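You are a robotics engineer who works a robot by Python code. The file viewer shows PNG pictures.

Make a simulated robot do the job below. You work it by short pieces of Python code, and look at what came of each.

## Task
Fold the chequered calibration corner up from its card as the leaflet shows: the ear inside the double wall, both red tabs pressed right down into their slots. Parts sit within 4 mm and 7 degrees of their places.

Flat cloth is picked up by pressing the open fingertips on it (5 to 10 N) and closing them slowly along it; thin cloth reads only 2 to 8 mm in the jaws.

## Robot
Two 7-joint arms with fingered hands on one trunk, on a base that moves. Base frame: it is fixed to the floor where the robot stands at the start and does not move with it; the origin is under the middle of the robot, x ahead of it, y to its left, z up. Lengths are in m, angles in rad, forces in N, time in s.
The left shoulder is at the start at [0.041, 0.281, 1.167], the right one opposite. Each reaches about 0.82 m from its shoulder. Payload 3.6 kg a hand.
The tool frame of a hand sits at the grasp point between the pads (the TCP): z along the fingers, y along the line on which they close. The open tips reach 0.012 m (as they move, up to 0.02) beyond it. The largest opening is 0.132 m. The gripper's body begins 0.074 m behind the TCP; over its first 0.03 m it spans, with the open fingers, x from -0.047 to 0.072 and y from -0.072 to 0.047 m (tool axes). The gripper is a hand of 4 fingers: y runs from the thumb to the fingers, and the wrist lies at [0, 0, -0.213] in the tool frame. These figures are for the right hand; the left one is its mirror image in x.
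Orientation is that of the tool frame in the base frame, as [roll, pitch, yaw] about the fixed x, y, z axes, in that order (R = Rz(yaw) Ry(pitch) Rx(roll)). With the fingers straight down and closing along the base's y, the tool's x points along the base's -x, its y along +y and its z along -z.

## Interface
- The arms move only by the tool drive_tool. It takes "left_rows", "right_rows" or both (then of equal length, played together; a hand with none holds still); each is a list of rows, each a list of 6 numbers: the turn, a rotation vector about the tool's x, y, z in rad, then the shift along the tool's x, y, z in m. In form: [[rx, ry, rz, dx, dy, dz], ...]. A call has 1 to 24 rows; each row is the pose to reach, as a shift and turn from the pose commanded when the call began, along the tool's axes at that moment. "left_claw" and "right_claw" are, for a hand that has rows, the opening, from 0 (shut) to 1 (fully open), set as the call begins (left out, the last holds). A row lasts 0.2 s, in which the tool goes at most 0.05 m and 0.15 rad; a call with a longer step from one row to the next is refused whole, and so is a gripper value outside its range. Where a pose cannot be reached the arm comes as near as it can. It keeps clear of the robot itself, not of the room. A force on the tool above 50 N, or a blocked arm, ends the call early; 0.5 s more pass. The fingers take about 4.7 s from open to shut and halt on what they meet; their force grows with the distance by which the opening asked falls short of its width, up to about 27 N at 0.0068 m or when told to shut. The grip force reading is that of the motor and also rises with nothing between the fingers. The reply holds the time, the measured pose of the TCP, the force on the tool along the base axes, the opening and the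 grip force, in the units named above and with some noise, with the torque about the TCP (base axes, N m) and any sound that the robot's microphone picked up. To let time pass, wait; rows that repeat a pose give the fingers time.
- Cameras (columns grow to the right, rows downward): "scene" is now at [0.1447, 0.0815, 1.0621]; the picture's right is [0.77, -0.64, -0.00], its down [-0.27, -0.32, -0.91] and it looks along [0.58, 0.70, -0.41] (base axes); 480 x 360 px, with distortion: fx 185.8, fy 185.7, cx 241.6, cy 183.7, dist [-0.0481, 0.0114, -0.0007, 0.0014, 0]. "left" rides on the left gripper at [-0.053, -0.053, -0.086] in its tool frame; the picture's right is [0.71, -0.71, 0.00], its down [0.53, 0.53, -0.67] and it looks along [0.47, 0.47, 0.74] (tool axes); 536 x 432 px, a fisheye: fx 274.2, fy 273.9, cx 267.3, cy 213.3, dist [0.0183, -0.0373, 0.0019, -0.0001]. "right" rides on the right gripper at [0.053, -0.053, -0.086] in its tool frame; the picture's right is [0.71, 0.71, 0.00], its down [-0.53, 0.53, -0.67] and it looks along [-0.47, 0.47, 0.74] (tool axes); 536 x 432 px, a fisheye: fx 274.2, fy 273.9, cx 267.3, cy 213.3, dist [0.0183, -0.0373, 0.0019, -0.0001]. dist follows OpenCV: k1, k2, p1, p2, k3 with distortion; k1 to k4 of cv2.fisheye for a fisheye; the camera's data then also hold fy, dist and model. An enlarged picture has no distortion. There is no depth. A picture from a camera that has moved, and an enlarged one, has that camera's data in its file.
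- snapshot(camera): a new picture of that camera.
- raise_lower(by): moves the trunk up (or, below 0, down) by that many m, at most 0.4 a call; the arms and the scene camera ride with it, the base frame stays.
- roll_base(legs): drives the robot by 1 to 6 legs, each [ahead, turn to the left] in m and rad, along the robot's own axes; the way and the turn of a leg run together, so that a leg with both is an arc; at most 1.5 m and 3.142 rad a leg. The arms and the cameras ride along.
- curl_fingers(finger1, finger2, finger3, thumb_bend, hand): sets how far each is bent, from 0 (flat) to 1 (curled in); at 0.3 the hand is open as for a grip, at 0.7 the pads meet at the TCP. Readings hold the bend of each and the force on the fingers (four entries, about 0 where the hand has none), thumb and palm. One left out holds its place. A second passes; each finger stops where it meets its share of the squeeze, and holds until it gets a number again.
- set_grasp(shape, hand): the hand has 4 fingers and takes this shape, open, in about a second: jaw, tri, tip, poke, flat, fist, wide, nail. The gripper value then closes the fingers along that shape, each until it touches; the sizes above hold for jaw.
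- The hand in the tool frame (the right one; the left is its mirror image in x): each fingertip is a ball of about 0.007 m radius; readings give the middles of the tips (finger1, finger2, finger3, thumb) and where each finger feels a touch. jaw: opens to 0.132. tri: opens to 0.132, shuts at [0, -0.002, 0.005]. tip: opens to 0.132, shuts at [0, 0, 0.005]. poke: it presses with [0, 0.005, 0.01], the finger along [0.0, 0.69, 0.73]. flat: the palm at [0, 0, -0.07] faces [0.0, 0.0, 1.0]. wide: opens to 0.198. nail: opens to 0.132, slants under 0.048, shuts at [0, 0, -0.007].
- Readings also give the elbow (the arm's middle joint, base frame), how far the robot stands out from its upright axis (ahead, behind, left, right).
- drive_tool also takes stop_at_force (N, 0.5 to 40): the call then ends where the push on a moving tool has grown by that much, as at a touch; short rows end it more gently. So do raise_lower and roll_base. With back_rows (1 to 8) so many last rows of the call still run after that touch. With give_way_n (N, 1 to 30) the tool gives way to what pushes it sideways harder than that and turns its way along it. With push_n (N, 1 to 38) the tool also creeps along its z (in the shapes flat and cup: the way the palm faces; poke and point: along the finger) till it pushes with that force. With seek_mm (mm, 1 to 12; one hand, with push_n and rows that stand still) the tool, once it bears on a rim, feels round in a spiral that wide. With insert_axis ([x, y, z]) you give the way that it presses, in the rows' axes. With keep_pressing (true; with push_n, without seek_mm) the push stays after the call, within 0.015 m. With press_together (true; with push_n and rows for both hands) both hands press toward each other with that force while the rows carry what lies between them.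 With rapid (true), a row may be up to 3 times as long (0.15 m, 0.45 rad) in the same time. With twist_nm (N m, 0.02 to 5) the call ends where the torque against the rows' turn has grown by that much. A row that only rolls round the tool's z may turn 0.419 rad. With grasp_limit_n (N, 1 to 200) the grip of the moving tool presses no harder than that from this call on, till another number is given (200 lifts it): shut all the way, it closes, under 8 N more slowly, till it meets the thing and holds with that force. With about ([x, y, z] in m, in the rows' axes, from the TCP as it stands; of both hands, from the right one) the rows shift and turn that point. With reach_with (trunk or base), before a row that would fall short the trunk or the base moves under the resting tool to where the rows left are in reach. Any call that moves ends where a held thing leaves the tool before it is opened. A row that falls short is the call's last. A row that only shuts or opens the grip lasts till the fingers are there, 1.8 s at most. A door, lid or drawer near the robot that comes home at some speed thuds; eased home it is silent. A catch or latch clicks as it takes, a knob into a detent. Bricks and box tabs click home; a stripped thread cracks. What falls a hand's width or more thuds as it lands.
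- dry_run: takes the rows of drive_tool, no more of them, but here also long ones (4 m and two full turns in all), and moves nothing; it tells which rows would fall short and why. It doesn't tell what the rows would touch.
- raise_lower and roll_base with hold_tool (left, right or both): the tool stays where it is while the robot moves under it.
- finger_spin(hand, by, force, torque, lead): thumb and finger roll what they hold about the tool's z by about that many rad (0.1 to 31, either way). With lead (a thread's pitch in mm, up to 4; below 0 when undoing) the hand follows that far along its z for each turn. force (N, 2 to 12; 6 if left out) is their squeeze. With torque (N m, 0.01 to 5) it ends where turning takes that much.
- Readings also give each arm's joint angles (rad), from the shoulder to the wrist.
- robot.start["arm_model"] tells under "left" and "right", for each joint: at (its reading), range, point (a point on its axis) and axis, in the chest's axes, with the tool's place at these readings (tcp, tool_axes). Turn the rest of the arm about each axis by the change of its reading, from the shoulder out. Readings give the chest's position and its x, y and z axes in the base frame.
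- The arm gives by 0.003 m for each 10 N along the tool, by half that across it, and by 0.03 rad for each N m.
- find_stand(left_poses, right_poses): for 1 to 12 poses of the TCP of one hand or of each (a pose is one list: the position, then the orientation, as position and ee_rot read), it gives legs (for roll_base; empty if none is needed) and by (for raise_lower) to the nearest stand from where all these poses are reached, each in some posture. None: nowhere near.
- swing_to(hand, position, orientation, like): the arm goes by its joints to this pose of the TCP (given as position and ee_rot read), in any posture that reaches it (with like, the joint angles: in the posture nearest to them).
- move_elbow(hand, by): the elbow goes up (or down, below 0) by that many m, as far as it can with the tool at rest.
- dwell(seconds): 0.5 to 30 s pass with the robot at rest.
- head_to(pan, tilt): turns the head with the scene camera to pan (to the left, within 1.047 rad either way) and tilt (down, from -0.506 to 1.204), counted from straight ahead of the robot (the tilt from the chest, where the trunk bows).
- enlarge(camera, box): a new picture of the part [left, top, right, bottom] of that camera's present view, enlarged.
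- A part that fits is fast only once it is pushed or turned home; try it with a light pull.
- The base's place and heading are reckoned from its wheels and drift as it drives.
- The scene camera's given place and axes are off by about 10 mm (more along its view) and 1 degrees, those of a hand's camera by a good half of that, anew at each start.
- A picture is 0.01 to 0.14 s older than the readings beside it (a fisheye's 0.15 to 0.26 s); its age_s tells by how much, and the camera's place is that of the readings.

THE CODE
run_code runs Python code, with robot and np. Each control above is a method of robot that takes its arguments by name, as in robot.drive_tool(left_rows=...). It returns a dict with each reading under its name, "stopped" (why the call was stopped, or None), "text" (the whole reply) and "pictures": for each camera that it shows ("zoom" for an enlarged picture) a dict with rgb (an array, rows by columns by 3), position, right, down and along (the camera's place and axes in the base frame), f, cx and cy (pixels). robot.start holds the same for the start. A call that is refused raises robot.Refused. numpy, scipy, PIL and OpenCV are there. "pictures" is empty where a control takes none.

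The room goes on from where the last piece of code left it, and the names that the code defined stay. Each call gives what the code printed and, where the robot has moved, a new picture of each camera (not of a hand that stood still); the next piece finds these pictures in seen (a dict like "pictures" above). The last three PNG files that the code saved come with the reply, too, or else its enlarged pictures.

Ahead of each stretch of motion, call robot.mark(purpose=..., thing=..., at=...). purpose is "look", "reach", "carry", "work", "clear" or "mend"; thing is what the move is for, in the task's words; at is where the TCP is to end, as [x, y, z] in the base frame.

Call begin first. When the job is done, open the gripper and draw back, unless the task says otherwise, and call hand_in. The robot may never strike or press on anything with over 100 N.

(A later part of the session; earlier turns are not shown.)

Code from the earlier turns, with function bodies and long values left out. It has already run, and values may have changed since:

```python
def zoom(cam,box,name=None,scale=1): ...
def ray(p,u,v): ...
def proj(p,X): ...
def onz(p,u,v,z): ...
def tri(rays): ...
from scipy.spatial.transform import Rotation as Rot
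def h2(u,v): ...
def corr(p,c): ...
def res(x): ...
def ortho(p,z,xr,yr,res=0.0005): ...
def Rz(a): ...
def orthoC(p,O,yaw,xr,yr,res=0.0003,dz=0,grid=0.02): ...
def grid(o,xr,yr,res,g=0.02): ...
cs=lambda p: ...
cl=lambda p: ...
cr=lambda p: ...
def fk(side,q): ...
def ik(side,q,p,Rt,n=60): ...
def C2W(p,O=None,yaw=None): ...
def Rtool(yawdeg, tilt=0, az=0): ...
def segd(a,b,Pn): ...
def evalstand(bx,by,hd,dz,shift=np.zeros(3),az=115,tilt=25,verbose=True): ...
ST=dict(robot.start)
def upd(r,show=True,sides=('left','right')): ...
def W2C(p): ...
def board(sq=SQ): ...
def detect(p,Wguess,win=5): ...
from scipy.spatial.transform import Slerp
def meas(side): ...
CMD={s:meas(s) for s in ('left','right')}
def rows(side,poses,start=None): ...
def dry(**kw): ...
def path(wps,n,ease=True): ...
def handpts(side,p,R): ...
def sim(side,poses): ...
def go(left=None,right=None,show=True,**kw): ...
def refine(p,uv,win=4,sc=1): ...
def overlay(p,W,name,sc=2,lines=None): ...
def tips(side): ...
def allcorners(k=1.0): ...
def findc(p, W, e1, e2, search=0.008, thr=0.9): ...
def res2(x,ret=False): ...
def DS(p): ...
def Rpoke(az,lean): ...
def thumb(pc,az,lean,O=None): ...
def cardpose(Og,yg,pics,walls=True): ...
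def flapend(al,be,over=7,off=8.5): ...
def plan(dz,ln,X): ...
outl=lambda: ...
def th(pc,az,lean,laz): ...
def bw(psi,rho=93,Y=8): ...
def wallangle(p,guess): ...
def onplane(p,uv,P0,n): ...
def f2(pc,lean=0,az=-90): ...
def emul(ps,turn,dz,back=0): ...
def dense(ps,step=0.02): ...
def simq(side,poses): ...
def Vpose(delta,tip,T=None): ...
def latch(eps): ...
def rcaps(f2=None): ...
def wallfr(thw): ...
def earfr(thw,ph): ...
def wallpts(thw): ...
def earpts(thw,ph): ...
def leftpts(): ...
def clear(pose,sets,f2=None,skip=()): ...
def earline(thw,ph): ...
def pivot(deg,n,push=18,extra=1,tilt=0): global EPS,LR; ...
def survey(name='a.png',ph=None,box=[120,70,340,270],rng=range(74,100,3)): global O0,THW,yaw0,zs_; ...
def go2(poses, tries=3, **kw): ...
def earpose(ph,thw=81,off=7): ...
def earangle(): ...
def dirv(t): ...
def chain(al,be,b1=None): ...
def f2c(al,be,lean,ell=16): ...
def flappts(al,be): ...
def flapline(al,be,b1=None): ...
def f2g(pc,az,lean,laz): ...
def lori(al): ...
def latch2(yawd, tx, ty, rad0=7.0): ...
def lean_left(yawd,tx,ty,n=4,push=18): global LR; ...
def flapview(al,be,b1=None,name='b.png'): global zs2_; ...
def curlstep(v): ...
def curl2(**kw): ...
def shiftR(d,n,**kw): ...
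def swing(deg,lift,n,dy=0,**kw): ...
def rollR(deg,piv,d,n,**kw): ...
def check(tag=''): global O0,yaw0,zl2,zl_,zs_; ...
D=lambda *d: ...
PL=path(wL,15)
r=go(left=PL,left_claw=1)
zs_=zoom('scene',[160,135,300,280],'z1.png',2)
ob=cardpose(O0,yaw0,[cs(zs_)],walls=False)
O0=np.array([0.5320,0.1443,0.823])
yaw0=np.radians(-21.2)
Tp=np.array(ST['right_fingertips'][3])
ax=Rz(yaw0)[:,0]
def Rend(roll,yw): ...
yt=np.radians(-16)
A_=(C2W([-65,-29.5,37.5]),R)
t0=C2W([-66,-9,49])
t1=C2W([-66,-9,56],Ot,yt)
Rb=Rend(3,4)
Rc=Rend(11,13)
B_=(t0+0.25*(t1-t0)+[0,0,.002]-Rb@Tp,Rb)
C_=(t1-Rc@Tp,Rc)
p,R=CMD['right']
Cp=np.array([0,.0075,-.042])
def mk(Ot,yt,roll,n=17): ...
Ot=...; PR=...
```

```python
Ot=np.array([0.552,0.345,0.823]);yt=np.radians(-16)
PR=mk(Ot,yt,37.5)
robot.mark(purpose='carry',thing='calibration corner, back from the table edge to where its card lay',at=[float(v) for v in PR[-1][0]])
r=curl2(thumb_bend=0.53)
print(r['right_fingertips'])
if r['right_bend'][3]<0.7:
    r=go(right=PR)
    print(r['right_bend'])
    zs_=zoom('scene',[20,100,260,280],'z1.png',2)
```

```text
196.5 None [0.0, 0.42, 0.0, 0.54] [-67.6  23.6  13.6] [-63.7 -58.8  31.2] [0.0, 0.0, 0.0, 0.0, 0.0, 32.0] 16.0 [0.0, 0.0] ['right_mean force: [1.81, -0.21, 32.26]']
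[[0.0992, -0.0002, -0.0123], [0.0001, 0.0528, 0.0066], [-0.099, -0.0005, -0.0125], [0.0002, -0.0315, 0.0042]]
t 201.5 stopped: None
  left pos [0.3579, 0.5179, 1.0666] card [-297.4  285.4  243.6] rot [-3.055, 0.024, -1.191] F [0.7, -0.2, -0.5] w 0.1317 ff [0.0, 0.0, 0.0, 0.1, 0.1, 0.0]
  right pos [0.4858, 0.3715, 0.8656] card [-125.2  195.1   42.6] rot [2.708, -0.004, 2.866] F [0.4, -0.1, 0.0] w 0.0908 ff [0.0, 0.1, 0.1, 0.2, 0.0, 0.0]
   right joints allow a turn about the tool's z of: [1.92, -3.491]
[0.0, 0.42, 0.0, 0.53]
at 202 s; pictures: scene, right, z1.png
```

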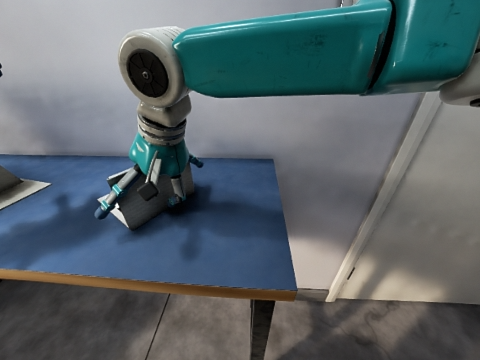

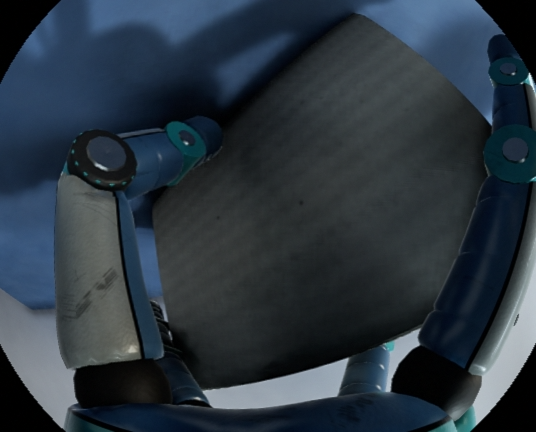

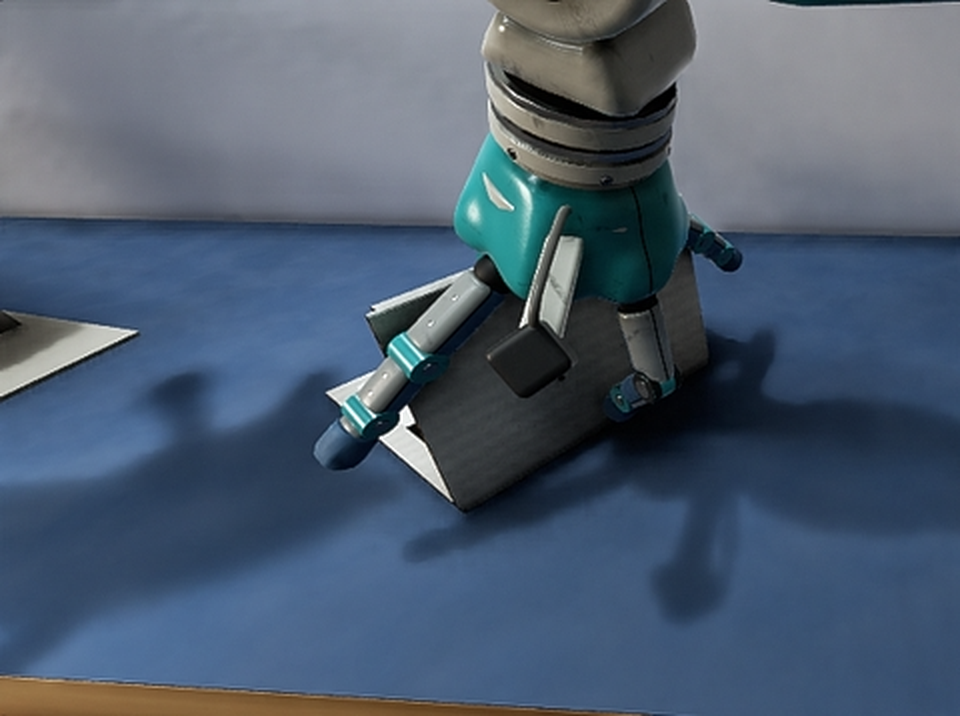

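```python
O0,yaw0=Ot.copy(),yt
p,R=CMD['right']
Re=Rot.from_euler('xyz',[np.pi,0,2.95]).as_matrix()
PW=path([(p,R),(p+D(0,-12,18),R),(p+D(0,-30,85),R),(p+D(0,-110,160),Slerp([0,1],Rot.from_matrix([R,Re]))(0.4).as_matrix()),(np.array([0.46,0.05,1.06]),Re)],15)
print([W2C(q+Q@np.array(ST['right_fingertips'][1])).round(0) for q,Q in PW[:9]])
t=robot.dry_run(right_rows=rows('right',PW))['text'];print(t)
if 'every row is in reach' in t:
    robot.mark(purpose='clear',thing='calibration corner',at=[0.46,0.05,1.06])
    r=go(right=PW)
    zs_=zoom('scene',[70,130,220,250],'z1.png',2)
    pl=robot.snapshot(camera='left')['pictures']['left']
    uv=proj(cl(pl),np.array([C2W([x,y,z]) for x in (-150,5) for y in (-5,150) for z in (0,105)]));print(uv.min(0),uv.max(0))
    b=[int(uv[:,0].min()-5),int(uv[:,1].min()-5),min(536,int(uv[:,0].max()+5)),int(uv[:,1].max()+5)]
    zl_=zoom('left',b,'z2.png',1.8)
```

```text
[array([-71.,  52.,  68.]), array([-71.,  45.,  81.]), array([-71.,  40., 100.]), array([-71.,  35., 127.]), array([-71.,  23., 155.]), array([-74.,  -3., 183.]), array([-74., -39., 207.]), array([-66., -74., 216.]), array([ -55., -111.,  223.])]
every row is in reach
right fingertips at the last pose, as now bent (base frame): [[0.363, 0.067, 1.072], [0.47, 0.1, 1.054], [0.557, 0.029, 1.072], [0.453, 0.015, 1.055]]
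t 205.1 stopped: None
  left pos [0.3578, 0.5181, 1.0666] card [-234.4  112.9  243.6] rot [-3.055, 0.024, -1.191] F [-0.3, 0.0, -0.1] w 0.1317 ff [0.0, 0.0, 0.0, 0.1, 0.1, 0.1]
  right pos [0.46, 0.048, 1.0611] card [  -6.6 -310.9  238.1] rot [3.14, 0.003, 2.947] F [0.2, 0.5, -0.8] w 0.0908 ff [0.0, 0.0, 0.1, 0.0, 0.1, 0.1]
   right joints allow a turn about the tool's z of: [3.316, -3.491]
[323.22672943  48.7269963 ] [485.06500164 207.66851522]
at 205 s; pictures: scene, right, z1.png, z2.png
```

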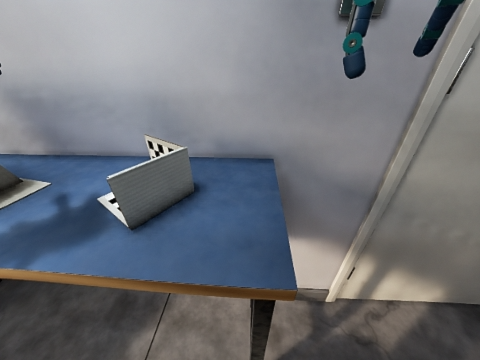

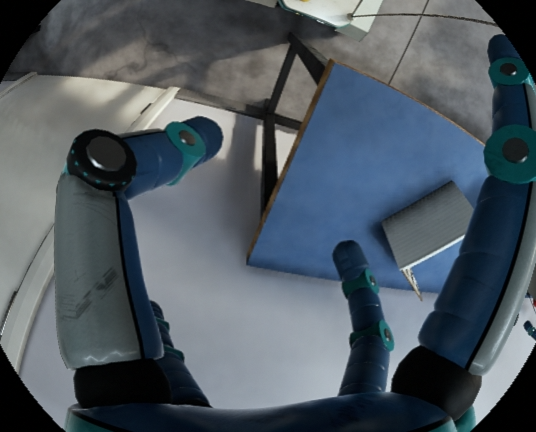

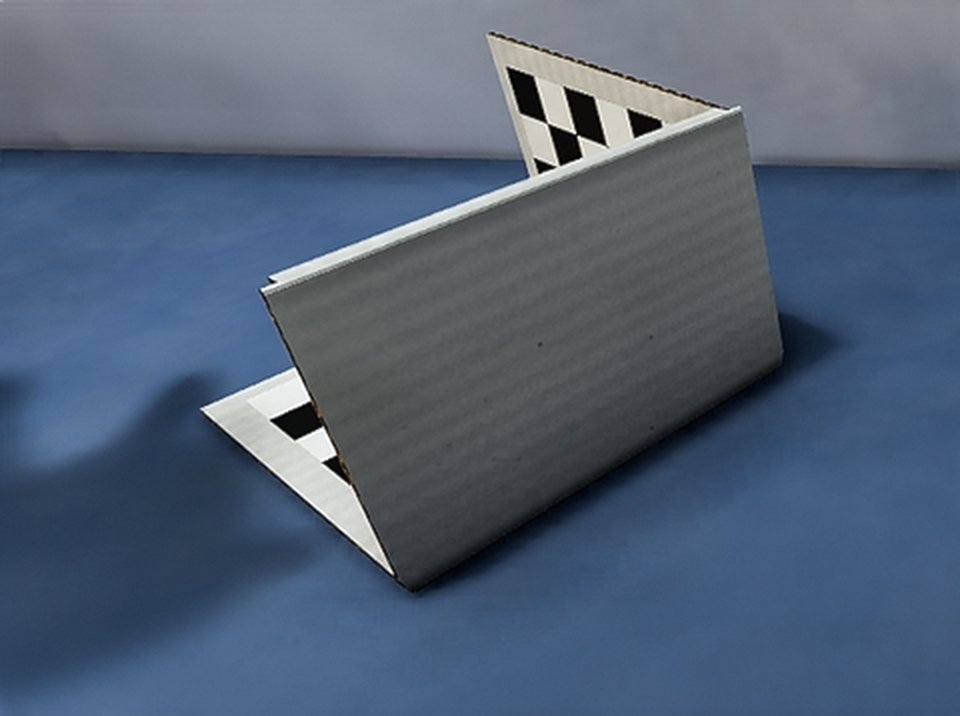

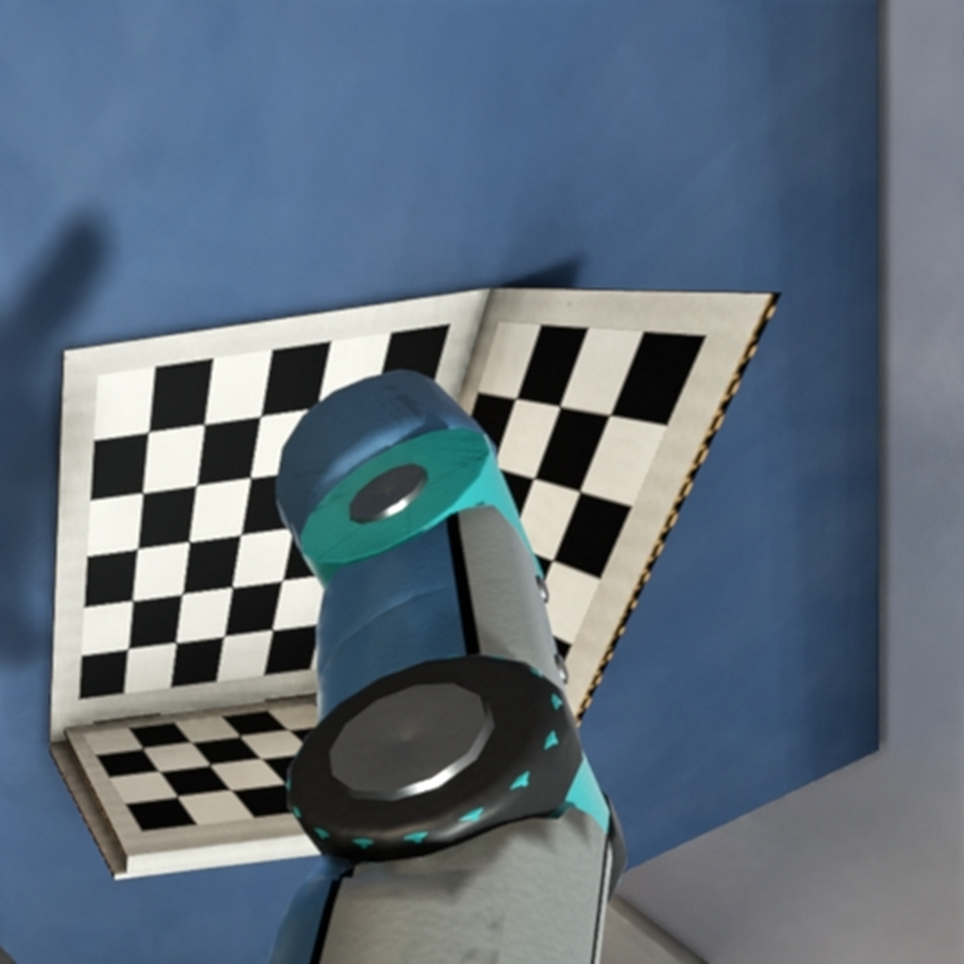

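```python
P=cl(zl_)
ob=cardpose(O0,yaw0,[P],walls=False)
O0=np.array([ob[0][0],ob[0][1],.823]);yaw0=ob[0][2]
ob=cardpose(O0,yaw0,[P],walls=False)
O0=np.array([ob[0][0],ob[0][1],.823]);yaw0=ob[0][2]
print('back wall',wallangle(P,range(80,95,1)))
L=[[C2W(q) for q in [(-145,-2.5,0),(-145,147,0),(-4.2,147,0),(-4.2,147,101.5),(-4.2,2,101.5)]],[C2W(q) for q in [(-145,-4,0),(-145,-4,101.5),(-2,-4,101.5)]],[C2W(q) for q in [(-7,7,0),(-139,7,0),(-139,7,101.5),(-7,7,101.5)]]]
overlay(P,None,'z1.png',2,L)
uv=proj(cl(pl),np.array([C2W([-150,-5,0]),C2W([-150,25,0]),C2W([-30,25,0]),C2W([-30,7,40])]));b=[int(uv[:,0].min()-3),int(uv[:,1].min()-3),int(uv[:,0].max()+3),int(uv[:,1].max()+3)]
zl2=zoom('left',b,'z2.png',1.8)
zr=zoom('right',[365,170,485,310],'z3.png',1.8)
# side wall lean from its front edge
o,d=ray(P,116/1.8,878/1.8);n=Rz(yaw0)[:,0];print('outer wall top',W2C(o+d*((C2W([-145,0,0])-o)@n)/(d@n)).round(1))
print(ST['right_width'],ST['left_width'])
```

```text
17 [0.555  0.3447] -16.17 0.15
17 [0.555  0.3447] -16.17 0.15
back wall (np.float64(91.2), 6, np.float64(0.74))
outer wall top [-145.    -3.7   99.9]
0.0908 0.1317
at 205 s; pictures: z1.png, z2.png, z3.png
```

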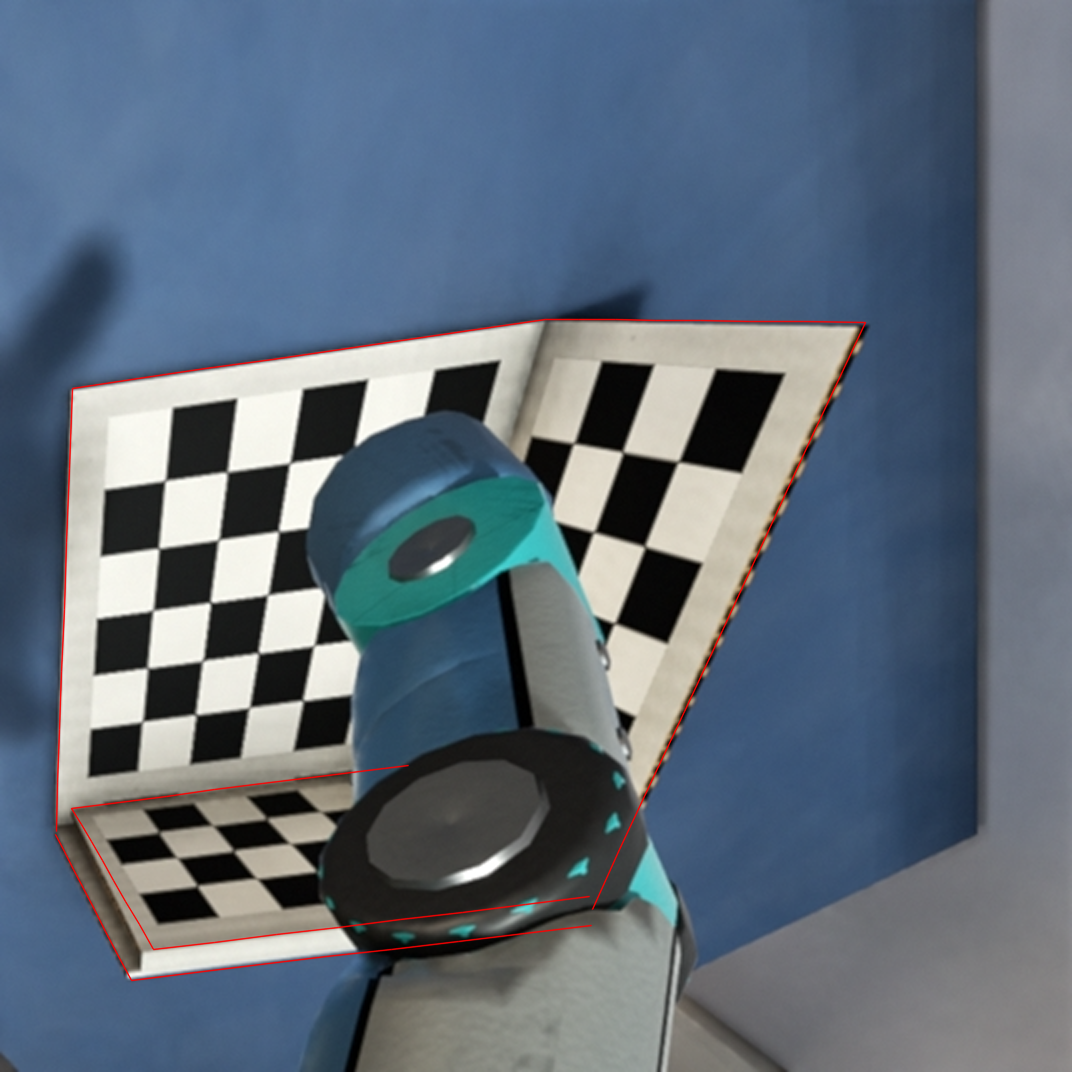

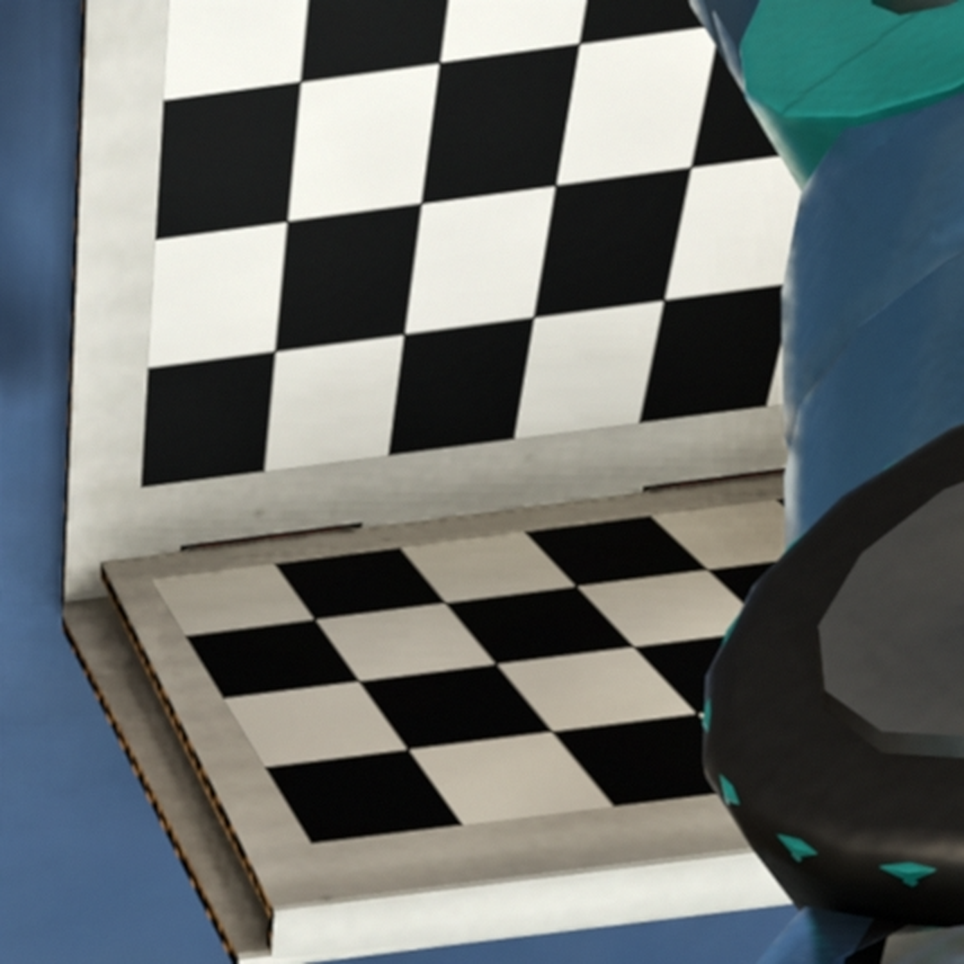

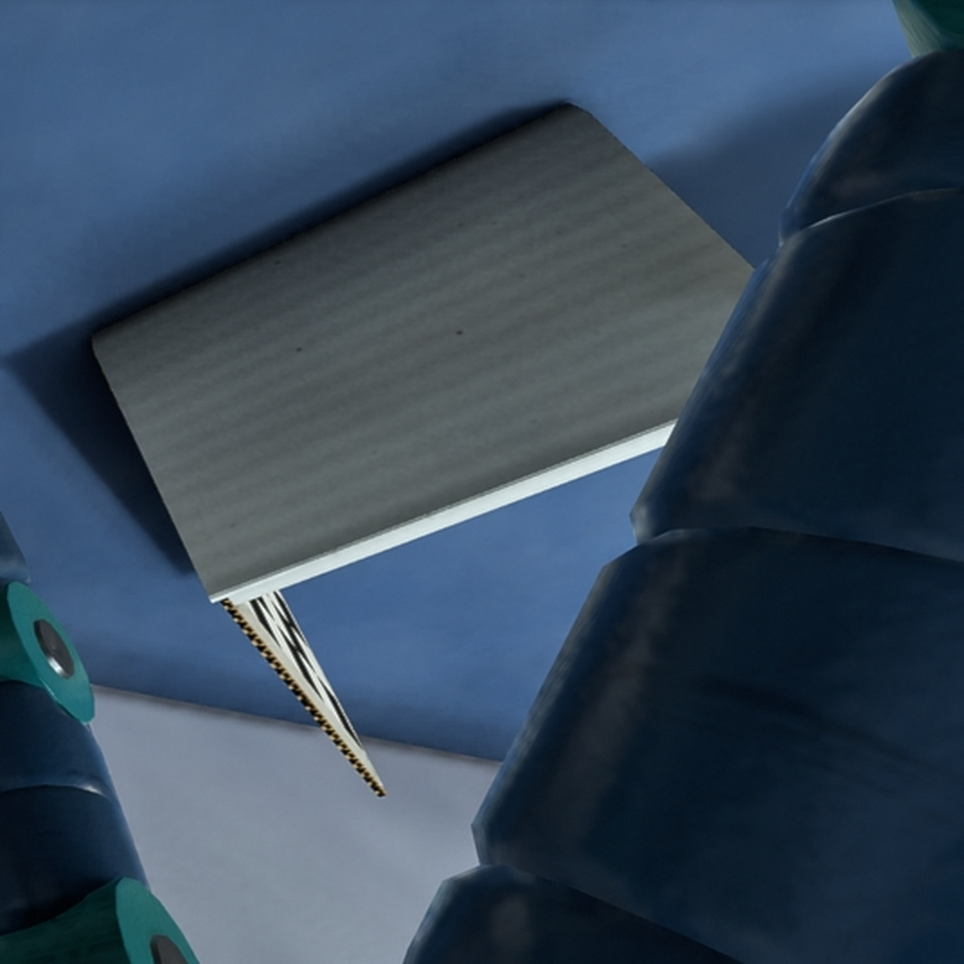

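Request:
hand_in()

```text
Handed in.
```

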